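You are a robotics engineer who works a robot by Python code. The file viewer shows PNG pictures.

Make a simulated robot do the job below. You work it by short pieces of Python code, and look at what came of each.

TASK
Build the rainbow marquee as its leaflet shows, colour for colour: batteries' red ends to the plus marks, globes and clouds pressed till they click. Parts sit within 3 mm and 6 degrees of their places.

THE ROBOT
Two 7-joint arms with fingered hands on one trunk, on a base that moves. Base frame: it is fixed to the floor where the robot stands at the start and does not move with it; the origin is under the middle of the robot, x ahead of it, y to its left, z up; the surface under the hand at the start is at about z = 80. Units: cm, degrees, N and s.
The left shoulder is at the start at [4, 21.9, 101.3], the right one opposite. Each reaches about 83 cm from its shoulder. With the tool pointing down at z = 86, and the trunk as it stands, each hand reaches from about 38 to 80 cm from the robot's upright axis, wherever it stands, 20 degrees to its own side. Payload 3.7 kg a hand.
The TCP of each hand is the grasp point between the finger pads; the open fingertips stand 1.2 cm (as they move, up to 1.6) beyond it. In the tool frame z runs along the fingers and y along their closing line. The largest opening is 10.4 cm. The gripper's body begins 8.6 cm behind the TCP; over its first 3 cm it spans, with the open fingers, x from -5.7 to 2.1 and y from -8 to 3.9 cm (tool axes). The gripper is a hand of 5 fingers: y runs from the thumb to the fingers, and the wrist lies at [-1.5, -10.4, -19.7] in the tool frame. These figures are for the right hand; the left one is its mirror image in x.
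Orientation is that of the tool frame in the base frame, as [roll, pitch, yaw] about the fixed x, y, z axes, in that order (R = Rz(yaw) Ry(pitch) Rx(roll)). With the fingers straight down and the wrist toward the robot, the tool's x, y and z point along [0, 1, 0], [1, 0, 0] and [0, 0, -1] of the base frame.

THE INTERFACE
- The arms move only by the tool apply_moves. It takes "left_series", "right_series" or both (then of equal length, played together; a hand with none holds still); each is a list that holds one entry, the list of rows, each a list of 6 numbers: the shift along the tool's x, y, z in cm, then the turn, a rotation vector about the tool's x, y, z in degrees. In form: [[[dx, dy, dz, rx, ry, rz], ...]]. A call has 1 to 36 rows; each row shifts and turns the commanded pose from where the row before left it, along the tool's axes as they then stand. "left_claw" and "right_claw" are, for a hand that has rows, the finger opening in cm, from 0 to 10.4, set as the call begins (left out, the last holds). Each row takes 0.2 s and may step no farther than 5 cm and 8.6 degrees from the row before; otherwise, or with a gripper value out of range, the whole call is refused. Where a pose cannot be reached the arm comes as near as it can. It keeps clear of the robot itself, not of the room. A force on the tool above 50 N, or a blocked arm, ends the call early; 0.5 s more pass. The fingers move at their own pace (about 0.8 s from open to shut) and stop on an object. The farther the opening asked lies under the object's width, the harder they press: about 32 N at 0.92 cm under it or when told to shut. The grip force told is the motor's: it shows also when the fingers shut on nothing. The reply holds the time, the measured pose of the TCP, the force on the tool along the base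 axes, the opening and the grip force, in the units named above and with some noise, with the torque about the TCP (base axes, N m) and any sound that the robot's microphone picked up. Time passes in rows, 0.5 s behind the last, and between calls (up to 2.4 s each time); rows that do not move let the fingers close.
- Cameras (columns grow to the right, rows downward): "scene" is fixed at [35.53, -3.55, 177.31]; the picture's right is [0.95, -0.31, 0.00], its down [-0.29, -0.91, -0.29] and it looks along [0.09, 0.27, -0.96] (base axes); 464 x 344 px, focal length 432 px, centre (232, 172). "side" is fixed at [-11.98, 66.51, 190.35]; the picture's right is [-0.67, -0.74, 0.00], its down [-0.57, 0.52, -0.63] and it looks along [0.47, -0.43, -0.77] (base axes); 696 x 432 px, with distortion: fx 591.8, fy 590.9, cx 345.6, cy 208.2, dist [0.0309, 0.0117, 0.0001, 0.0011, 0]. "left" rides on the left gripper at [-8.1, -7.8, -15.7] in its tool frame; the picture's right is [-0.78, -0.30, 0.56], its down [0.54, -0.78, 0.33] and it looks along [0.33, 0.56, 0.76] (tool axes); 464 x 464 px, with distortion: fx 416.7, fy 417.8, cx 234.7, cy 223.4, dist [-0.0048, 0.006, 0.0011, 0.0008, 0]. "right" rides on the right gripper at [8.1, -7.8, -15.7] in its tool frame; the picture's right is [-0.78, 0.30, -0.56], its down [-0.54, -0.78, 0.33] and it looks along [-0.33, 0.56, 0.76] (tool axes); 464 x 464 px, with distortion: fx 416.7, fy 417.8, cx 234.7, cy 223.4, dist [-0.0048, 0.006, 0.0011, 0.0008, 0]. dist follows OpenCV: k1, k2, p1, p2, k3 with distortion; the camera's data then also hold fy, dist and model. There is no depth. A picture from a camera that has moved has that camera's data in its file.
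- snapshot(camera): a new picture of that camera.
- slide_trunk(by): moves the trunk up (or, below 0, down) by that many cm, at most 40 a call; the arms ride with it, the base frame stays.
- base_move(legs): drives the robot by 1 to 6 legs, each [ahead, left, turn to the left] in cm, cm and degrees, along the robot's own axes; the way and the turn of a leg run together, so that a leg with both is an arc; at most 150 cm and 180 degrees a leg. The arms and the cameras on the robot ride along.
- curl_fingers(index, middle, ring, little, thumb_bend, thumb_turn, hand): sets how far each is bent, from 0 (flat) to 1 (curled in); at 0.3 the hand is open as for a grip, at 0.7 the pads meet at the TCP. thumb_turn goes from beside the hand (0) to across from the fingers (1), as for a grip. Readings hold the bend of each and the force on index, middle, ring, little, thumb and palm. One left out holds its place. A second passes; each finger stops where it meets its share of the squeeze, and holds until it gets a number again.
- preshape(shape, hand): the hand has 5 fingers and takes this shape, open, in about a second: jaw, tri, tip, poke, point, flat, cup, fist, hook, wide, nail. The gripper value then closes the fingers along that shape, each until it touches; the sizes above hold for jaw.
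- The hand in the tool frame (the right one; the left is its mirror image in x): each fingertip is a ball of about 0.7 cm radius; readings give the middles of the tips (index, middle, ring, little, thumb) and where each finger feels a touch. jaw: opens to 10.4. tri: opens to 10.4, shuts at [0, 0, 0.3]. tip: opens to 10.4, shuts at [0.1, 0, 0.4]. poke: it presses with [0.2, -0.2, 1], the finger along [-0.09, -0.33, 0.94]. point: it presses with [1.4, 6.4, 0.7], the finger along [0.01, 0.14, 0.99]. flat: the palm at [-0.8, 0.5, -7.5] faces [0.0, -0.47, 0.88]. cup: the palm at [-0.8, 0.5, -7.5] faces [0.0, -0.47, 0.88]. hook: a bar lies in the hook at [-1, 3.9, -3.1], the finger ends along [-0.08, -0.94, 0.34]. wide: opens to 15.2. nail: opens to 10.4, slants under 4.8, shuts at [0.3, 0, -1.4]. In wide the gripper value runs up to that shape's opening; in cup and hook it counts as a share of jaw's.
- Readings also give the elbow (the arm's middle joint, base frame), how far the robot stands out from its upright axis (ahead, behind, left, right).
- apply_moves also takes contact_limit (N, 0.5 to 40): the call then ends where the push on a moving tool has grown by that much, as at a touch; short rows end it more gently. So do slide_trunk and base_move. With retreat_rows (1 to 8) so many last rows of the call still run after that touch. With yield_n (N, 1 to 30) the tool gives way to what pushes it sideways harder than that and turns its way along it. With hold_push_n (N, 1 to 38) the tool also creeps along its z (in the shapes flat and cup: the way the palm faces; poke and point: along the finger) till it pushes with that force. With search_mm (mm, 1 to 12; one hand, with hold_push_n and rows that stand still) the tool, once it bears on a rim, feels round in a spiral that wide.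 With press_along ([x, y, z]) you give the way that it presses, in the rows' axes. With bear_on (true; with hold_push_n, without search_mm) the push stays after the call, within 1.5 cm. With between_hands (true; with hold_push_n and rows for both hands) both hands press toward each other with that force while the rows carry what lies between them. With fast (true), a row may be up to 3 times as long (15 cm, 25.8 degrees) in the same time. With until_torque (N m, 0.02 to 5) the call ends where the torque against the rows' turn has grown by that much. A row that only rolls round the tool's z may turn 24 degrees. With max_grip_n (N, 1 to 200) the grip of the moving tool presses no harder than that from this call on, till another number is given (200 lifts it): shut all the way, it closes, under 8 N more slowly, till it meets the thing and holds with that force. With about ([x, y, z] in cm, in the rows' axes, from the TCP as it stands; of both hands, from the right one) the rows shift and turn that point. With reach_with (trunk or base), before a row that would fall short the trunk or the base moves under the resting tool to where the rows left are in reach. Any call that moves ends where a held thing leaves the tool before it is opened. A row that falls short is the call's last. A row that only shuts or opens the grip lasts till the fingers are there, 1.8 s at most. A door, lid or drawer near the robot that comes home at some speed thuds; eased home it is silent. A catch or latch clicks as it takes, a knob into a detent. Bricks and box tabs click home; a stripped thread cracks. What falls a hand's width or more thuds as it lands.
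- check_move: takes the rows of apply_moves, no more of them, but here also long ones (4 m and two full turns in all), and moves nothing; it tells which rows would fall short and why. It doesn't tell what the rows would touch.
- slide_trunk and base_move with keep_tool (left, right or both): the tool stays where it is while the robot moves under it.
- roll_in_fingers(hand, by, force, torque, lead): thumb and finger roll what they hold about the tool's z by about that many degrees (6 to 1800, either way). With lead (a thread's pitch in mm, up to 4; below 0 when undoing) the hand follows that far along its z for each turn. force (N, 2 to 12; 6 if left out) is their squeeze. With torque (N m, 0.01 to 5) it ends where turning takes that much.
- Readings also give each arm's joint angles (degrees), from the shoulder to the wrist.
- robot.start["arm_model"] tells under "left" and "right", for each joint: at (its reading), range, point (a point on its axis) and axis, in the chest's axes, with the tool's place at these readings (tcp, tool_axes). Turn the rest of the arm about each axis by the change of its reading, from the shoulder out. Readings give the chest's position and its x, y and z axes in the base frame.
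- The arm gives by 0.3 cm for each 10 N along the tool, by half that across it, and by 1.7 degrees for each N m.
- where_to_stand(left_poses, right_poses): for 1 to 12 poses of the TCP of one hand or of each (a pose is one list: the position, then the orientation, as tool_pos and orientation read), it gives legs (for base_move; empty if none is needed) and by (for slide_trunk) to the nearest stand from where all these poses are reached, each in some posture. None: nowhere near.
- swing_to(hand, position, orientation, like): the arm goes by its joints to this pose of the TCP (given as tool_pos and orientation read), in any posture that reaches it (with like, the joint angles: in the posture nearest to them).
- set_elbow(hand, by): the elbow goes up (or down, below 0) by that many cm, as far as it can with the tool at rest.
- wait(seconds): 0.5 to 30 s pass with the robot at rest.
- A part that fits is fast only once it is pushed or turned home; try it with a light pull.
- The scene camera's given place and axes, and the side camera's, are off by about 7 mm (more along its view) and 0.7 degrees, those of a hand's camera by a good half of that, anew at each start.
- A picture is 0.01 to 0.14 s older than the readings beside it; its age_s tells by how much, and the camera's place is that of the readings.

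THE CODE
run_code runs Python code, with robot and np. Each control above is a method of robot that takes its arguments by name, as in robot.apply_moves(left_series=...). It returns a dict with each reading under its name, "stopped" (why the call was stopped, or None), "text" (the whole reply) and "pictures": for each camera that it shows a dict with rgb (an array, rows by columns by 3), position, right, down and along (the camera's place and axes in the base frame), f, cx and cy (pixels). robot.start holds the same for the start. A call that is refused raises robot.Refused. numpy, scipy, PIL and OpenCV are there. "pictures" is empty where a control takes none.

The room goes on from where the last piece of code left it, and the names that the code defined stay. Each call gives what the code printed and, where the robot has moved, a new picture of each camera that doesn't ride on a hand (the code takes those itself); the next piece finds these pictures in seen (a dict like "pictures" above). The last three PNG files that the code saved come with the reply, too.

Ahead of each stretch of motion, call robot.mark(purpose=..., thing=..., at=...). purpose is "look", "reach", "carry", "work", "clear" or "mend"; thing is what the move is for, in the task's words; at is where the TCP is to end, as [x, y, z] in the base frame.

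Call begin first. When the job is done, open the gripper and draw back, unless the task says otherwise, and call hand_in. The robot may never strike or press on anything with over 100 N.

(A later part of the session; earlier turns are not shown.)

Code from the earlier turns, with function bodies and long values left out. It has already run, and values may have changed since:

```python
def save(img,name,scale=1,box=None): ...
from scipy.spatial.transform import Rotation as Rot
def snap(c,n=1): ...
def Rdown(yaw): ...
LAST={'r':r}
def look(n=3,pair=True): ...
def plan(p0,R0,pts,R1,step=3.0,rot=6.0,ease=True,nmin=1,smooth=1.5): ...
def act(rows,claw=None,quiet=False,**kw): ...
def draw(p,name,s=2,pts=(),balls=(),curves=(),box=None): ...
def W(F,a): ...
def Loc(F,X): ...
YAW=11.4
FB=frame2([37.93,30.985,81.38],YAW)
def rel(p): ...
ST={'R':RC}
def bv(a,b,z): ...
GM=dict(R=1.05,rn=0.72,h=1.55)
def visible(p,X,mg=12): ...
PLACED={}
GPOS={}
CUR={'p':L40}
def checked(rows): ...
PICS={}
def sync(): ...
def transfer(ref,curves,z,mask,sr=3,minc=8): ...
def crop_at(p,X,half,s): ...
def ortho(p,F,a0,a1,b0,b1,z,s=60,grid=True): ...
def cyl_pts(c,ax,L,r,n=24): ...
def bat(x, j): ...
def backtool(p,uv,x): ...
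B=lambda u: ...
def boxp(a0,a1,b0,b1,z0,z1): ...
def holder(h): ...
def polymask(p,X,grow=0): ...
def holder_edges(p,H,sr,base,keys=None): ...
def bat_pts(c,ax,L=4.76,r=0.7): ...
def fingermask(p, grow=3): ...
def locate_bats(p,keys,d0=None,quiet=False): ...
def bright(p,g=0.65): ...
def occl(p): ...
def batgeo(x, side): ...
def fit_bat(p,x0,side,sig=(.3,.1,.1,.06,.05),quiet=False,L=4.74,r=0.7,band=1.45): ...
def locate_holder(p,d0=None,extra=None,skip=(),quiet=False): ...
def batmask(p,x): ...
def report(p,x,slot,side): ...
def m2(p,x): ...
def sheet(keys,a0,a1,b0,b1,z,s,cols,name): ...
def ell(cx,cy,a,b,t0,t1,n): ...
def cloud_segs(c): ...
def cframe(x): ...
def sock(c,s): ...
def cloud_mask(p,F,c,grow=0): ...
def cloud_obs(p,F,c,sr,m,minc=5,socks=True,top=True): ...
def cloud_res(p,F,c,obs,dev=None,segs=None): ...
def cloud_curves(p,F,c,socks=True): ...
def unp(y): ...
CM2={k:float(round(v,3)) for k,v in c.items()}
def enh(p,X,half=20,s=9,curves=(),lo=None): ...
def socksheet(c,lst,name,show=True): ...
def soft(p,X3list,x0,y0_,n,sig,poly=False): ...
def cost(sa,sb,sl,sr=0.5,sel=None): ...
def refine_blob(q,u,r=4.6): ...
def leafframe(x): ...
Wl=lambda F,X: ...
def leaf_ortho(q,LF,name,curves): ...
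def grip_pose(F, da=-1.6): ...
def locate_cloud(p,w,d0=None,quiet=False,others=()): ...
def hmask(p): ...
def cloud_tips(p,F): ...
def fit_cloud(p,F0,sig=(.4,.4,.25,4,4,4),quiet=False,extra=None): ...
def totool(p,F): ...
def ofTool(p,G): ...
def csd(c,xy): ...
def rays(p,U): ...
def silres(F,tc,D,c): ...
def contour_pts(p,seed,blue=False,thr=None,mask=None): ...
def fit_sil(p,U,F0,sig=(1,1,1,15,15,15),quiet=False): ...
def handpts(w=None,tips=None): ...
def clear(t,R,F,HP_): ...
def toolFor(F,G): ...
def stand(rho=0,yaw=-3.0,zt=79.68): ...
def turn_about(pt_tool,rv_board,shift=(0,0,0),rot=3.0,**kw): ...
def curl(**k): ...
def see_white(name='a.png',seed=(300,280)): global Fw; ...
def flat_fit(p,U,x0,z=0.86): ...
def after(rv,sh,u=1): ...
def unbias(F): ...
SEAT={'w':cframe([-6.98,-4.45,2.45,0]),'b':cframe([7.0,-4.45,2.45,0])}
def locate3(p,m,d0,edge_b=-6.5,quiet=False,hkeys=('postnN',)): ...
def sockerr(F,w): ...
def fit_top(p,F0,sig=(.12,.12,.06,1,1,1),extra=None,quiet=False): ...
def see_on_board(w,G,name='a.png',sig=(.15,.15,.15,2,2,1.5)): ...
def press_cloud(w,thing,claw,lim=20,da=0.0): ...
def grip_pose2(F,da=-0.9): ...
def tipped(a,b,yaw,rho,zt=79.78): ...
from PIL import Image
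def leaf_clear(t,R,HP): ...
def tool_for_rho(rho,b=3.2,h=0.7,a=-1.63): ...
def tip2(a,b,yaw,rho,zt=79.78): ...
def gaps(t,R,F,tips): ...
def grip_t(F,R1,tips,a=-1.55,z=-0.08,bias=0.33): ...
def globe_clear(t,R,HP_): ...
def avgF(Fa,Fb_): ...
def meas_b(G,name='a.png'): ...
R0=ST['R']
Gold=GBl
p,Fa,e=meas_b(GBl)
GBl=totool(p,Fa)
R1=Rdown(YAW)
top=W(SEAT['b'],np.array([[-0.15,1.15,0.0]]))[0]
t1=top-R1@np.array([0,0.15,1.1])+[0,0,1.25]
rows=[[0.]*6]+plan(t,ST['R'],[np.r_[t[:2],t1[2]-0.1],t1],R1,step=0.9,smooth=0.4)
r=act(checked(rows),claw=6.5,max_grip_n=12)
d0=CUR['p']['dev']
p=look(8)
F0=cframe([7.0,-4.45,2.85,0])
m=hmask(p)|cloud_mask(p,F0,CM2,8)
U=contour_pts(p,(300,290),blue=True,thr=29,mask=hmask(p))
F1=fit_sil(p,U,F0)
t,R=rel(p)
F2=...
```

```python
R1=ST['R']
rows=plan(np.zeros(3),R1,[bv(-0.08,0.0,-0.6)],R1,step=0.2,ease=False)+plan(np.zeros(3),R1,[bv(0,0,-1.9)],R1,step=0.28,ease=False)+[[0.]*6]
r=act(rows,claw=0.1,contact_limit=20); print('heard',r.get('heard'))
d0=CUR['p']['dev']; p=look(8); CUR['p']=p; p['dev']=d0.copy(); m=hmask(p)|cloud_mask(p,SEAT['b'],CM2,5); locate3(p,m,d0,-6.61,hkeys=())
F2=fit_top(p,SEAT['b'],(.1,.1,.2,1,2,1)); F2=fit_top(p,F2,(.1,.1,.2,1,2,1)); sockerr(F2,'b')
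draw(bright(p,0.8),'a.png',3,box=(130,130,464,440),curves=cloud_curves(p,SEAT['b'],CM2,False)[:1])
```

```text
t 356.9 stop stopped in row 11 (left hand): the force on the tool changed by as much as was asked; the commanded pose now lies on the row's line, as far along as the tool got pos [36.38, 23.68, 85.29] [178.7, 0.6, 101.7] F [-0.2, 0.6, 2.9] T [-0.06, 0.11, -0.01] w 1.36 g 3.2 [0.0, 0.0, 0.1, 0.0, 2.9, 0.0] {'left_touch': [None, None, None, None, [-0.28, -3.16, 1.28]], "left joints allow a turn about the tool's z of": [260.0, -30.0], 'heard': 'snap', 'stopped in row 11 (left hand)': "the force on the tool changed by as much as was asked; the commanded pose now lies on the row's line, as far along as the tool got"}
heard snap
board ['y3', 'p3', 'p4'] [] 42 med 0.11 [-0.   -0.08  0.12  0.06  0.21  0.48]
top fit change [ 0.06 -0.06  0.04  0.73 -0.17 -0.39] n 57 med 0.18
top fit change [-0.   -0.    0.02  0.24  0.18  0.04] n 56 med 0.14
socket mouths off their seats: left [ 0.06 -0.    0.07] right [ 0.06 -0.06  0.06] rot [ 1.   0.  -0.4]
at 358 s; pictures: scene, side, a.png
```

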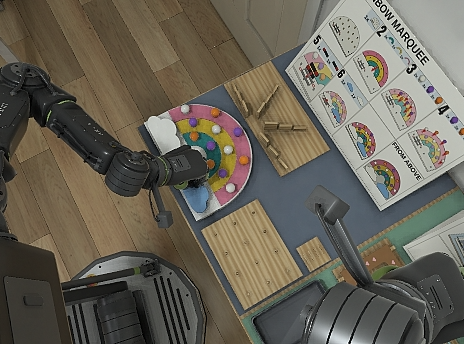

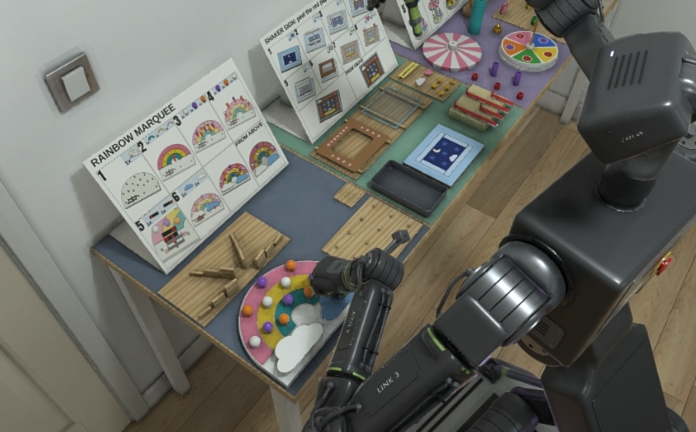

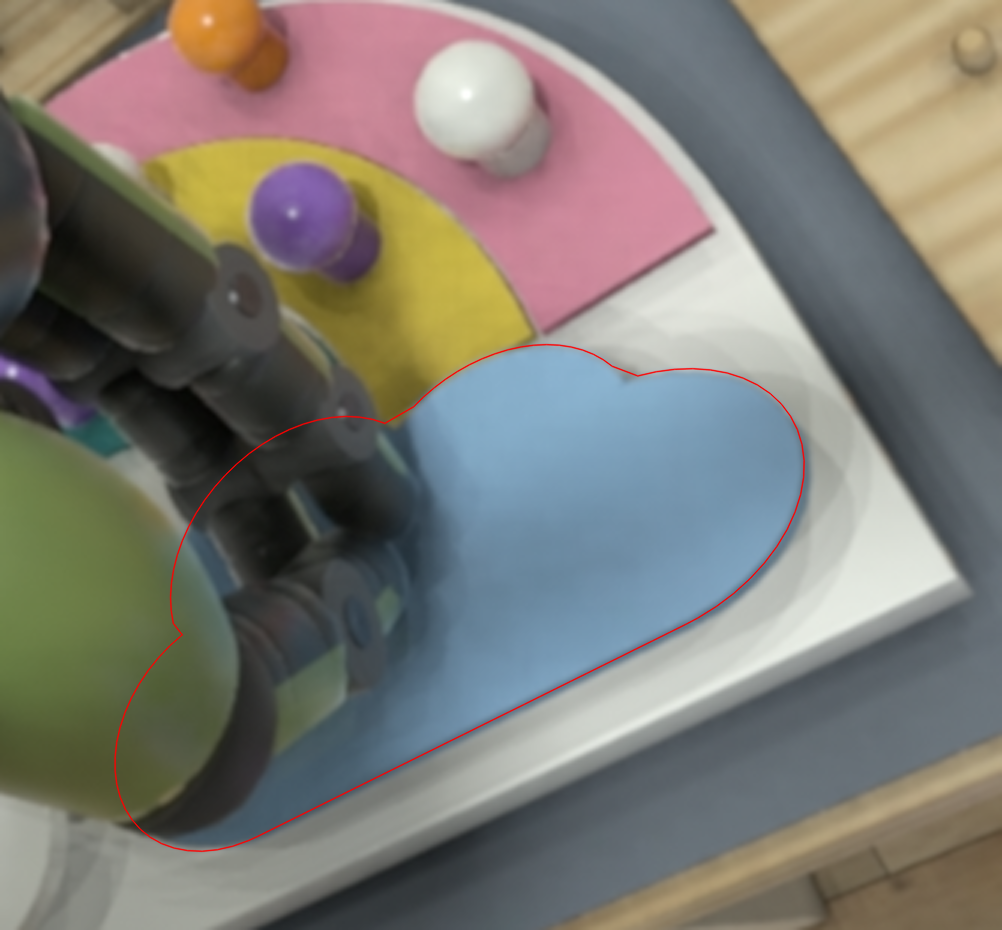

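```python
print([l for l in r['text'].split('\n') if 'heard' in l or 'snap' in l or 'stop' in l])
print(np.round(r['left_fingertips'],2).tolist())
for i in range(3):
    d0=CUR['p']['dev']; q=look(10); q['dev']=d0.copy(); m=hmask(q)|cloud_mask(q,SEAT['b'],CM2,5); locate3(q,m,d0,-6.61,hkeys=(),quiet=True)
    F2=SEAT['b']
    for j in range(3): F2=fit_top(q,F2,(.05,.05,.3,1,2,.5),quiet=True)
    sockerr(F2,'b')
print(list(PICS.keys()))
s=snap('side',8); save(bright(s,0.9)['rgb'],'b.png',6,(90,130,290,270))
```

```text
['heard: snap', "stopped in row 11 (left hand): the force on the tool changed by as much as was asked; the commanded pose now lies on the row's line, as far along as the tool got"]
[[-0.9, 0.52, 0.37], [0.94, 0.39, 0.41], [2.45, -0.72, -5.53], [3.63, -0.83, -6.19], [0.02, -2.77, 0.35]]
socket mouths off their seats: left [0.04 0.04 0.03] right [ 0.04 -0.    0.  ] rot [ 1.6  0.2 -0.3]
socket mouths off their seats: left [0.04 0.03 0.03] right [ 0.04 -0.    0.  ] rot [ 1.6  0.2 -0.2]
socket mouths off their seats: left [0.04 0.03 0.02] right [ 0.04 -0.    0.  ] rot [ 1.6  0.1 -0.2]
['hW2', 'cW2', 'y1', 'hW1', 'cW1', 'y2', 'hP3', 'cP3', 'y3', 'hW3', 'cW3', 'p0', 'hO1', 'cO1', 'p1', 'hP2', 'cP2', 'p2', 'hO2', 'cO2', 'p3', 'sideA', 'sceneA', 'hW0', 'lW0', 'cW0', 'p4', 'hA', 'lA', 'cA', 'uA', 'sA', 'dA', 'hB', 'sideB', 'sceneB', 'sB', 'dB', 'hCw', 'sideC', 'sceneC', 'sCw', 'hCb', 'uCb', 'sCb']
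at 358 s; pictures: b.png
```

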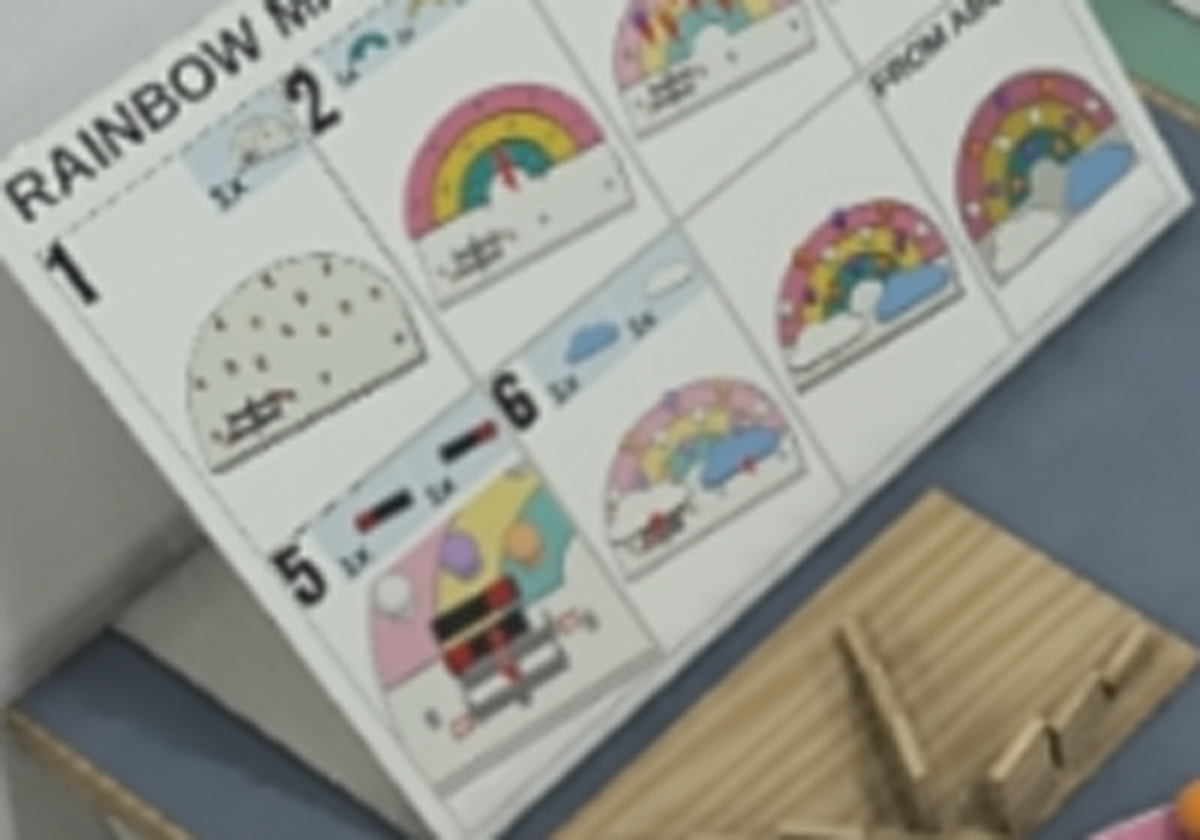

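```python
sync(); t0=np.array(LAST['r']['left_tool_pos']); goal=np.array([35.0,22.0,100.0])
robot.mark(purpose='clear',thing='blue cloud',at=list(goal))
R1=Rdown(YAW)
rows=plan(t0,ST['R'],[t0+[0,0,4],goal],R1,step=2.8,smooth=2.0); checked(rows)
r=act(rows[:2],quiet=True); r=act(rows[2:],claw=10.4); ST['R']=R1; print(r.get('heard'))
d0=CUR['p']['dev']; p=look(8); CUR['p']=p; p['dev']=d0.copy(); PICS['final']=p
save(bright(p,0.85)['rgb'],'a.png',2)
s=snap('side',10); PICS['sideF']=s; save(bright(s,0.85)['rgb'],'b.png',6,(220,240,400,400))
s=snap('scene',10); PICS['sceneF']=s; save(bright(s,0.85)['rgb'],'c.png',6,(130,85,280,235))
```

```text
Traceback (most recent call last):
  File "code195", line 4, in <module>
    rows=plan(t0,ST['R'],[t0+[0,0,4],goal],R1,step=2.8,smooth=2.0); checked(rows)
                                                                    ~~~~~~~^^^^^^
  File "code73", line 7, in checked
    if not tx.startswith('every row'): raise RuntimeError(tx[:400])
                                       ^^^^^^^^^^^^^^^^^^^^^^^^^^^^
RuntimeError: left hand would fall short: row 4, 5, 6, 7, 8 (row 4: joint 4 at its end (1 is at the shoulder); short by 1.3 cm and 0.0 degrees; the last pose is in reach with the trunk moved by -10.0 cm; with reach_with the robot looks for a place from which the rows are in reach)
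left fingertips at the last pose, as now bent (base frame): [[35.1, 21.3, 99.6], [34.4, 23.0, 99.8], [33.7, 24.3, 105.9], [33.4, 25.
at 358 s; pictures: scene, side
```

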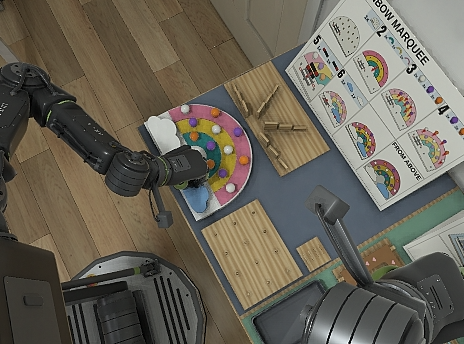

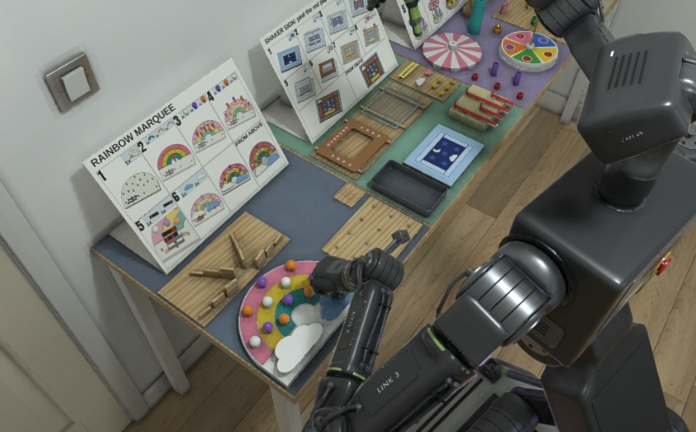

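```python
for goal in ([42,20,99],[43,15,98],[44,24,100],[42,12,97],[40,44,98],[45,18,100]):
    goal=np.array(goal,float); rows=plan(t0,ST['R'],[t0+[0.3,0,4.5],goal],R1,step=2.8,smooth=2.0)
    tx=robot.check_move(left_series=[rows])['text']; print(goal,len(rows),tx[:110].replace('\n',' '))
```

```text
[42. 20. 99.] 8 every row is in reach left fingertips at the last pose, as now bent (base frame): [[42.1, 19.3, 98.6], [41.4, 
[43. 15. 98.] 9 every row is in reach left fingertips at the last pose, as now bent (base frame): [[43.1, 14.3, 97.6], [42.4, 
[ 44.  24. 100.] 9 every row is in reach left fingertips at the last pose, as now bent (base frame): [[44.1, 23.2, 99.6], [43.4, 
[42. 12. 97.] 10 every row is in reach left fingertips at the last pose, as now bent (base frame): [[42.1, 11.3, 96.6], [41.4, 
[40. 44. 98.] 13 every row is in reach left fingertips at the last pose, as now bent (base frame): [[40.1, 43.3, 97.7], [39.4, 
[ 45.  18. 100.] 10 every row is in reach left fingertips at the last pose, as now bent (base frame): [[45.1, 17.3, 99.6], [44.4,
at 358 s; pictures: scene, side
```

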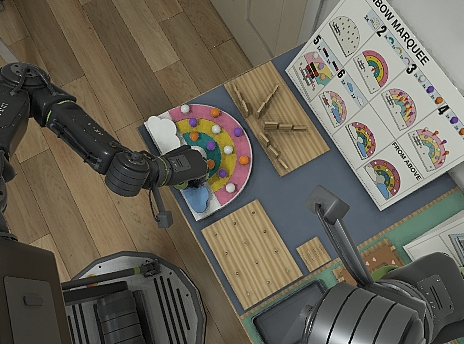

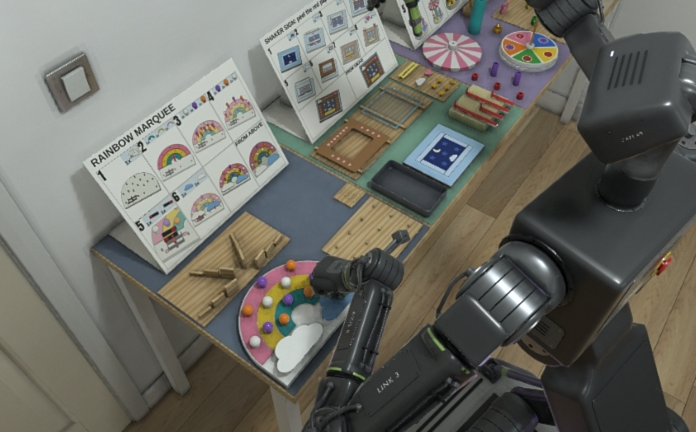

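```python
goal=np.array([42.,19.,99.])
robot.mark(purpose='clear',thing='blue cloud',at=list(goal))
rows=plan(t0,ST['R'],[t0+[0.3,0,4.5],goal],R1,step=2.8,smooth=2.0); checked(rows)
r=act(rows[:2],quiet=True); print(r.get('heard')); r=act(rows[2:],claw=10.4); ST['R']=R1; print(r.get('heard'))
d0=CUR['p']['dev']; p=look(8); CUR['p']=p; p['dev']=d0.copy(); PICS['final']=p
save(bright(p,0.85)['rgb'],'a.png',2)
s=snap('side',10); PICS['sideF']=s; save(bright(s,0.85)['rgb'],'b.png',6,(220,240,400,400))
s=snap('scene',10); PICS['sceneF']=s; save(bright(s,0.85)['rgb'],'c.png',6,(130,85,280,235))
```

```text
None
t 360.1 stop None pos [42.12, 18.86, 98.8] [179.9, -0.1, 101.2] F [0.1, -0.1, -0.1] T [-0.01, 0.02, 0.02] w 10.25 g 0.1 [0.0, 0.1, 0.0, 0.0, 0.0, 0.0] {"left joints allow a turn about the tool's z of": [250.0, -80.0]}
None
at 360 s; pictures: scene, side, a.png, b.png, c.png
```

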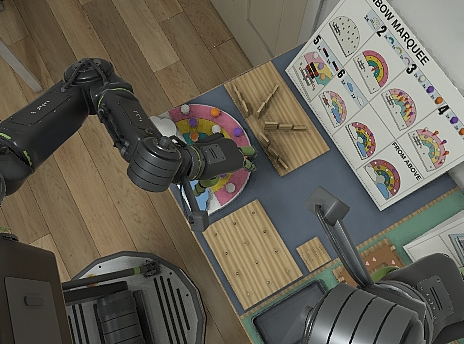

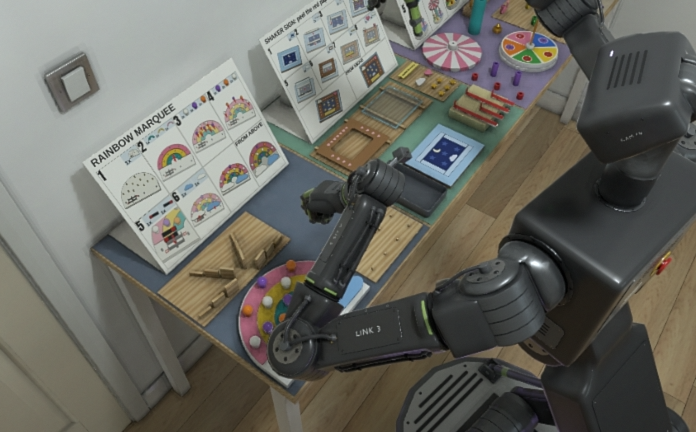

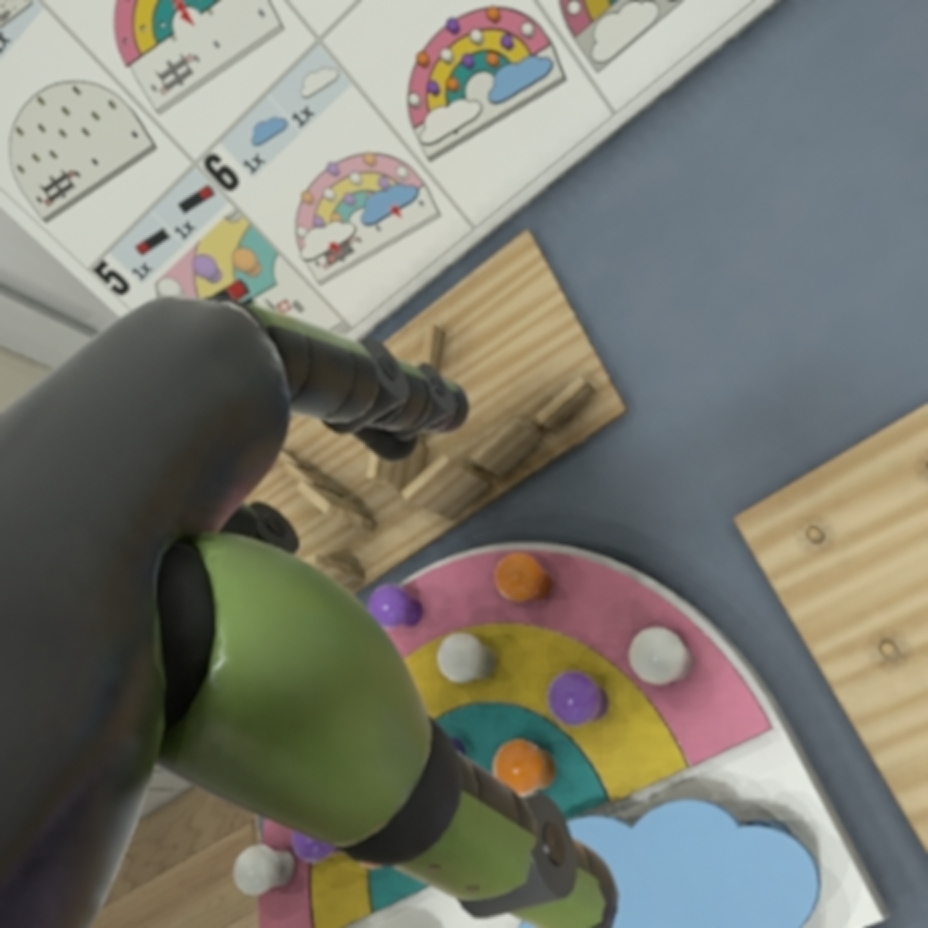

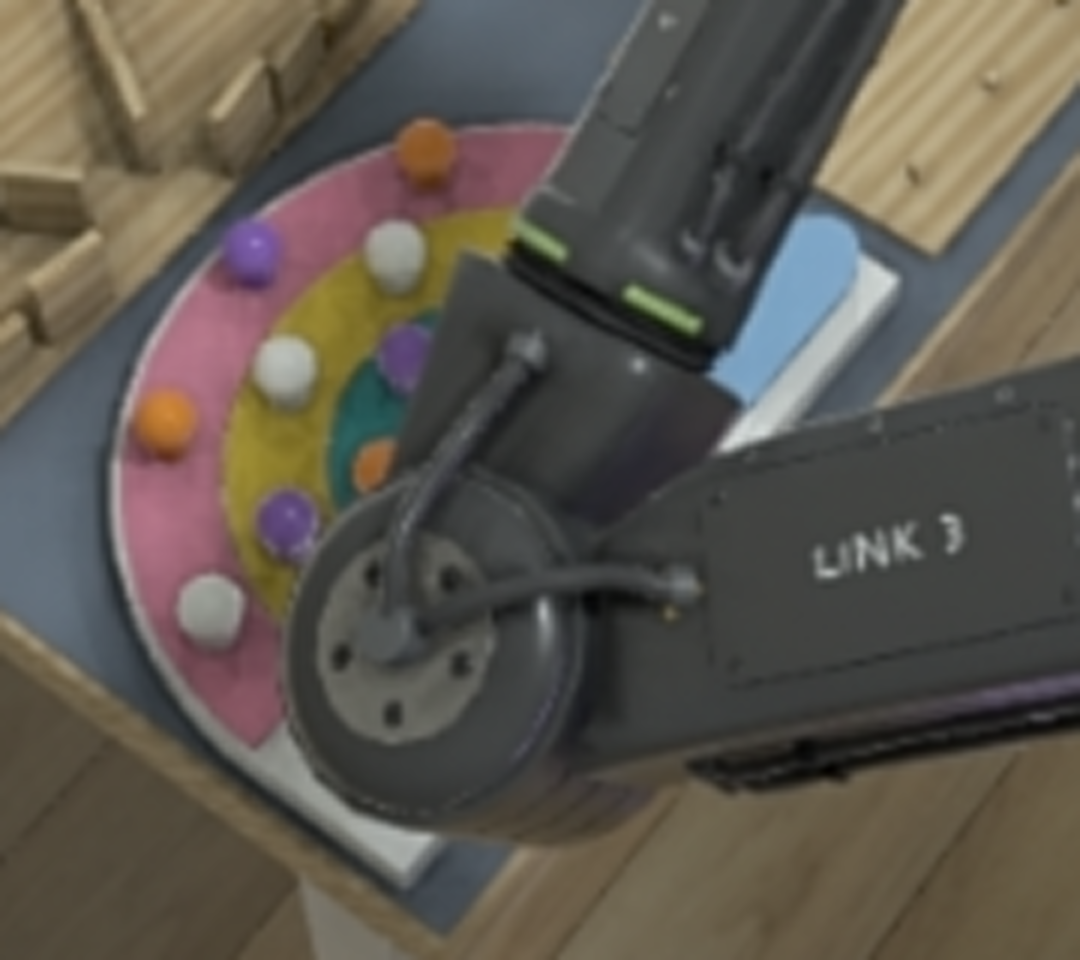

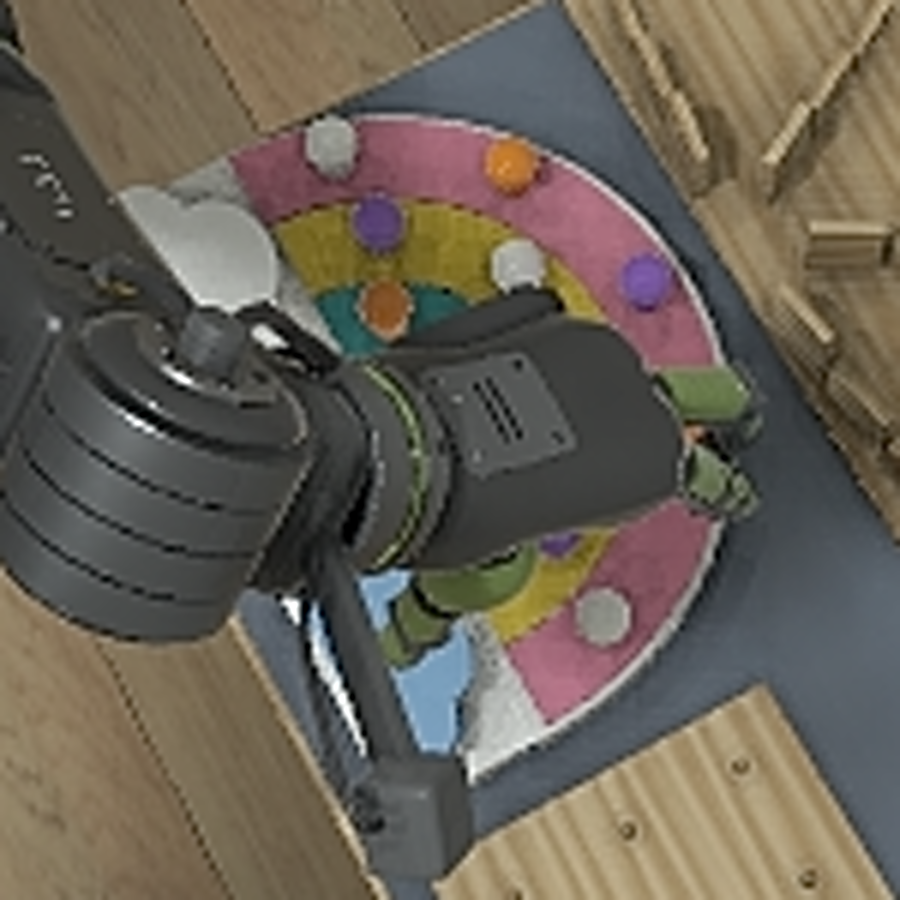

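```python
m=hmask(p)|cloud_mask(p,SEAT['b'],CM2,5); locate3(p,m,p['dev'],-6.61,hkeys=())
F2=SEAT['b']
for j in range(3): F2=fit_top(p,F2,(.1,.1,.2,1,2,1),quiet=True)
sockerr(F2,'b')
draw(bright(p,0.85),'a.png',3,box=(100,250,464,464),curves=cloud_curves(p,SEAT['b'],CM2,False)[:1],balls=[(GPOS[k],GM['R']) for k in PLACED if k in GPOS and visible(p,GPOS[k],8)])
s0=robot.start['pictures']['side']['rgb']; s1=PICS['sideF']['rgb']
Image.fromarray(np.vstack([s0,s1])).resize((1044,1296),Image.BICUBIC).save('b.png')
```

```text
board ['t2', 'y2', 'y3', 'p2', 'p3', 'p4'] [] 0 med 0.22 [ 0.06 -0.07  0.05 -0.04  0.17  0.54]
socket mouths off their seats: left [-0.01 -0.04  0.13] right [-0.02 -0.11 -0.09] rot [ 0.3  1.3 -0.4]
at 360 s; pictures: a.png, b.png
```

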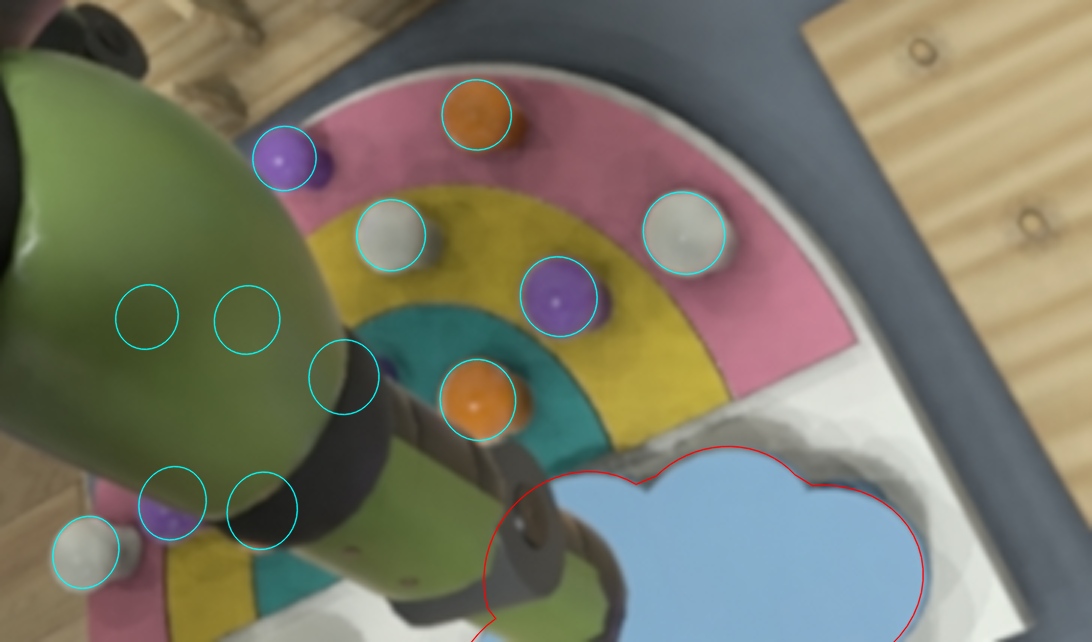

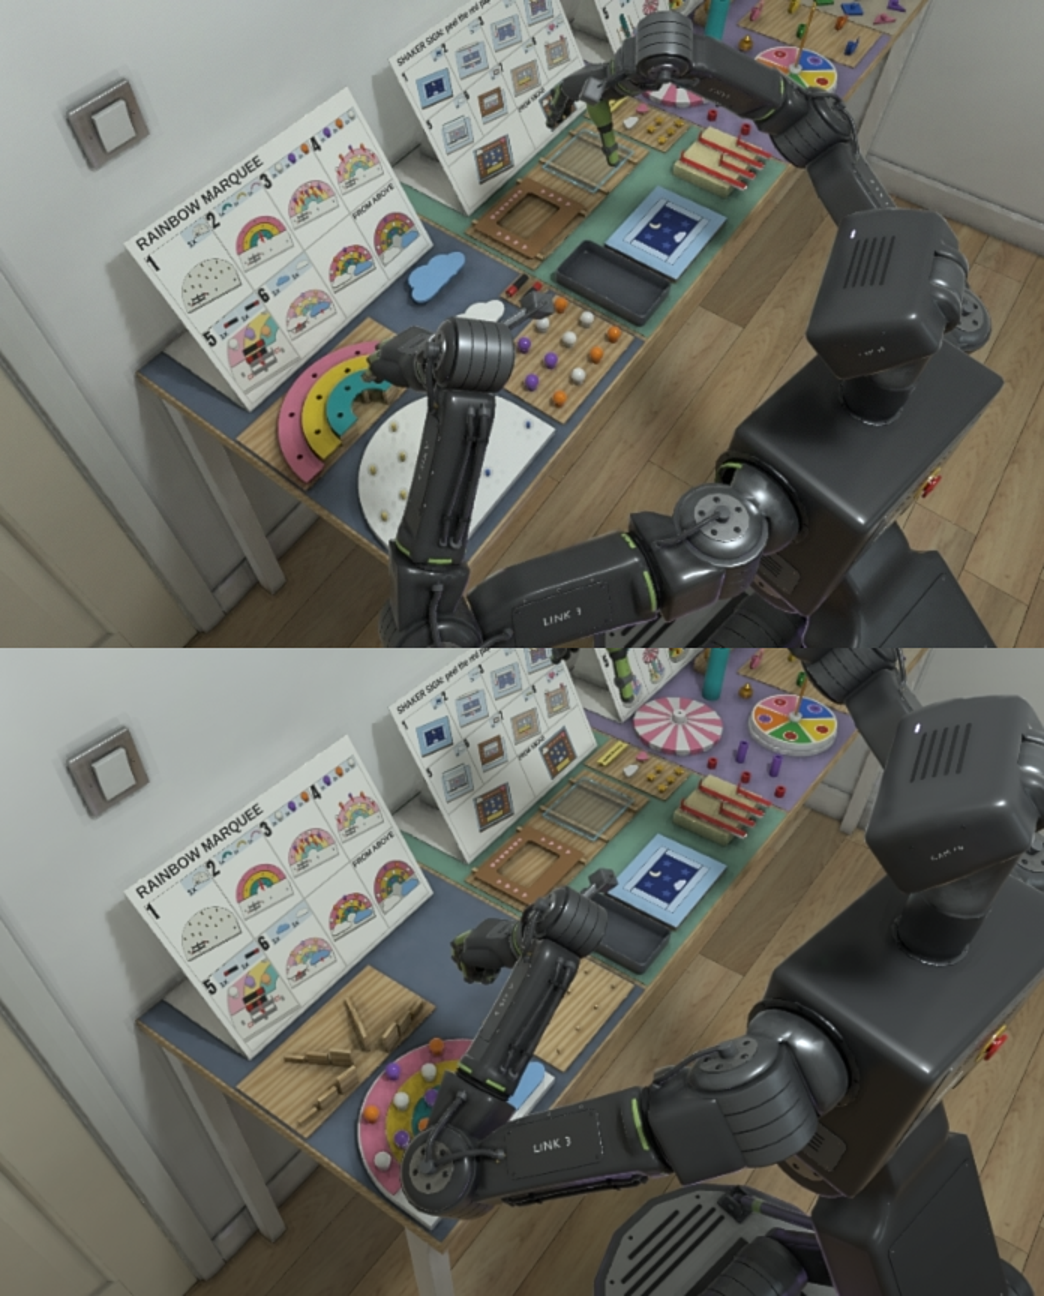

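Request:
hand_in()

```text
Handed in.
```

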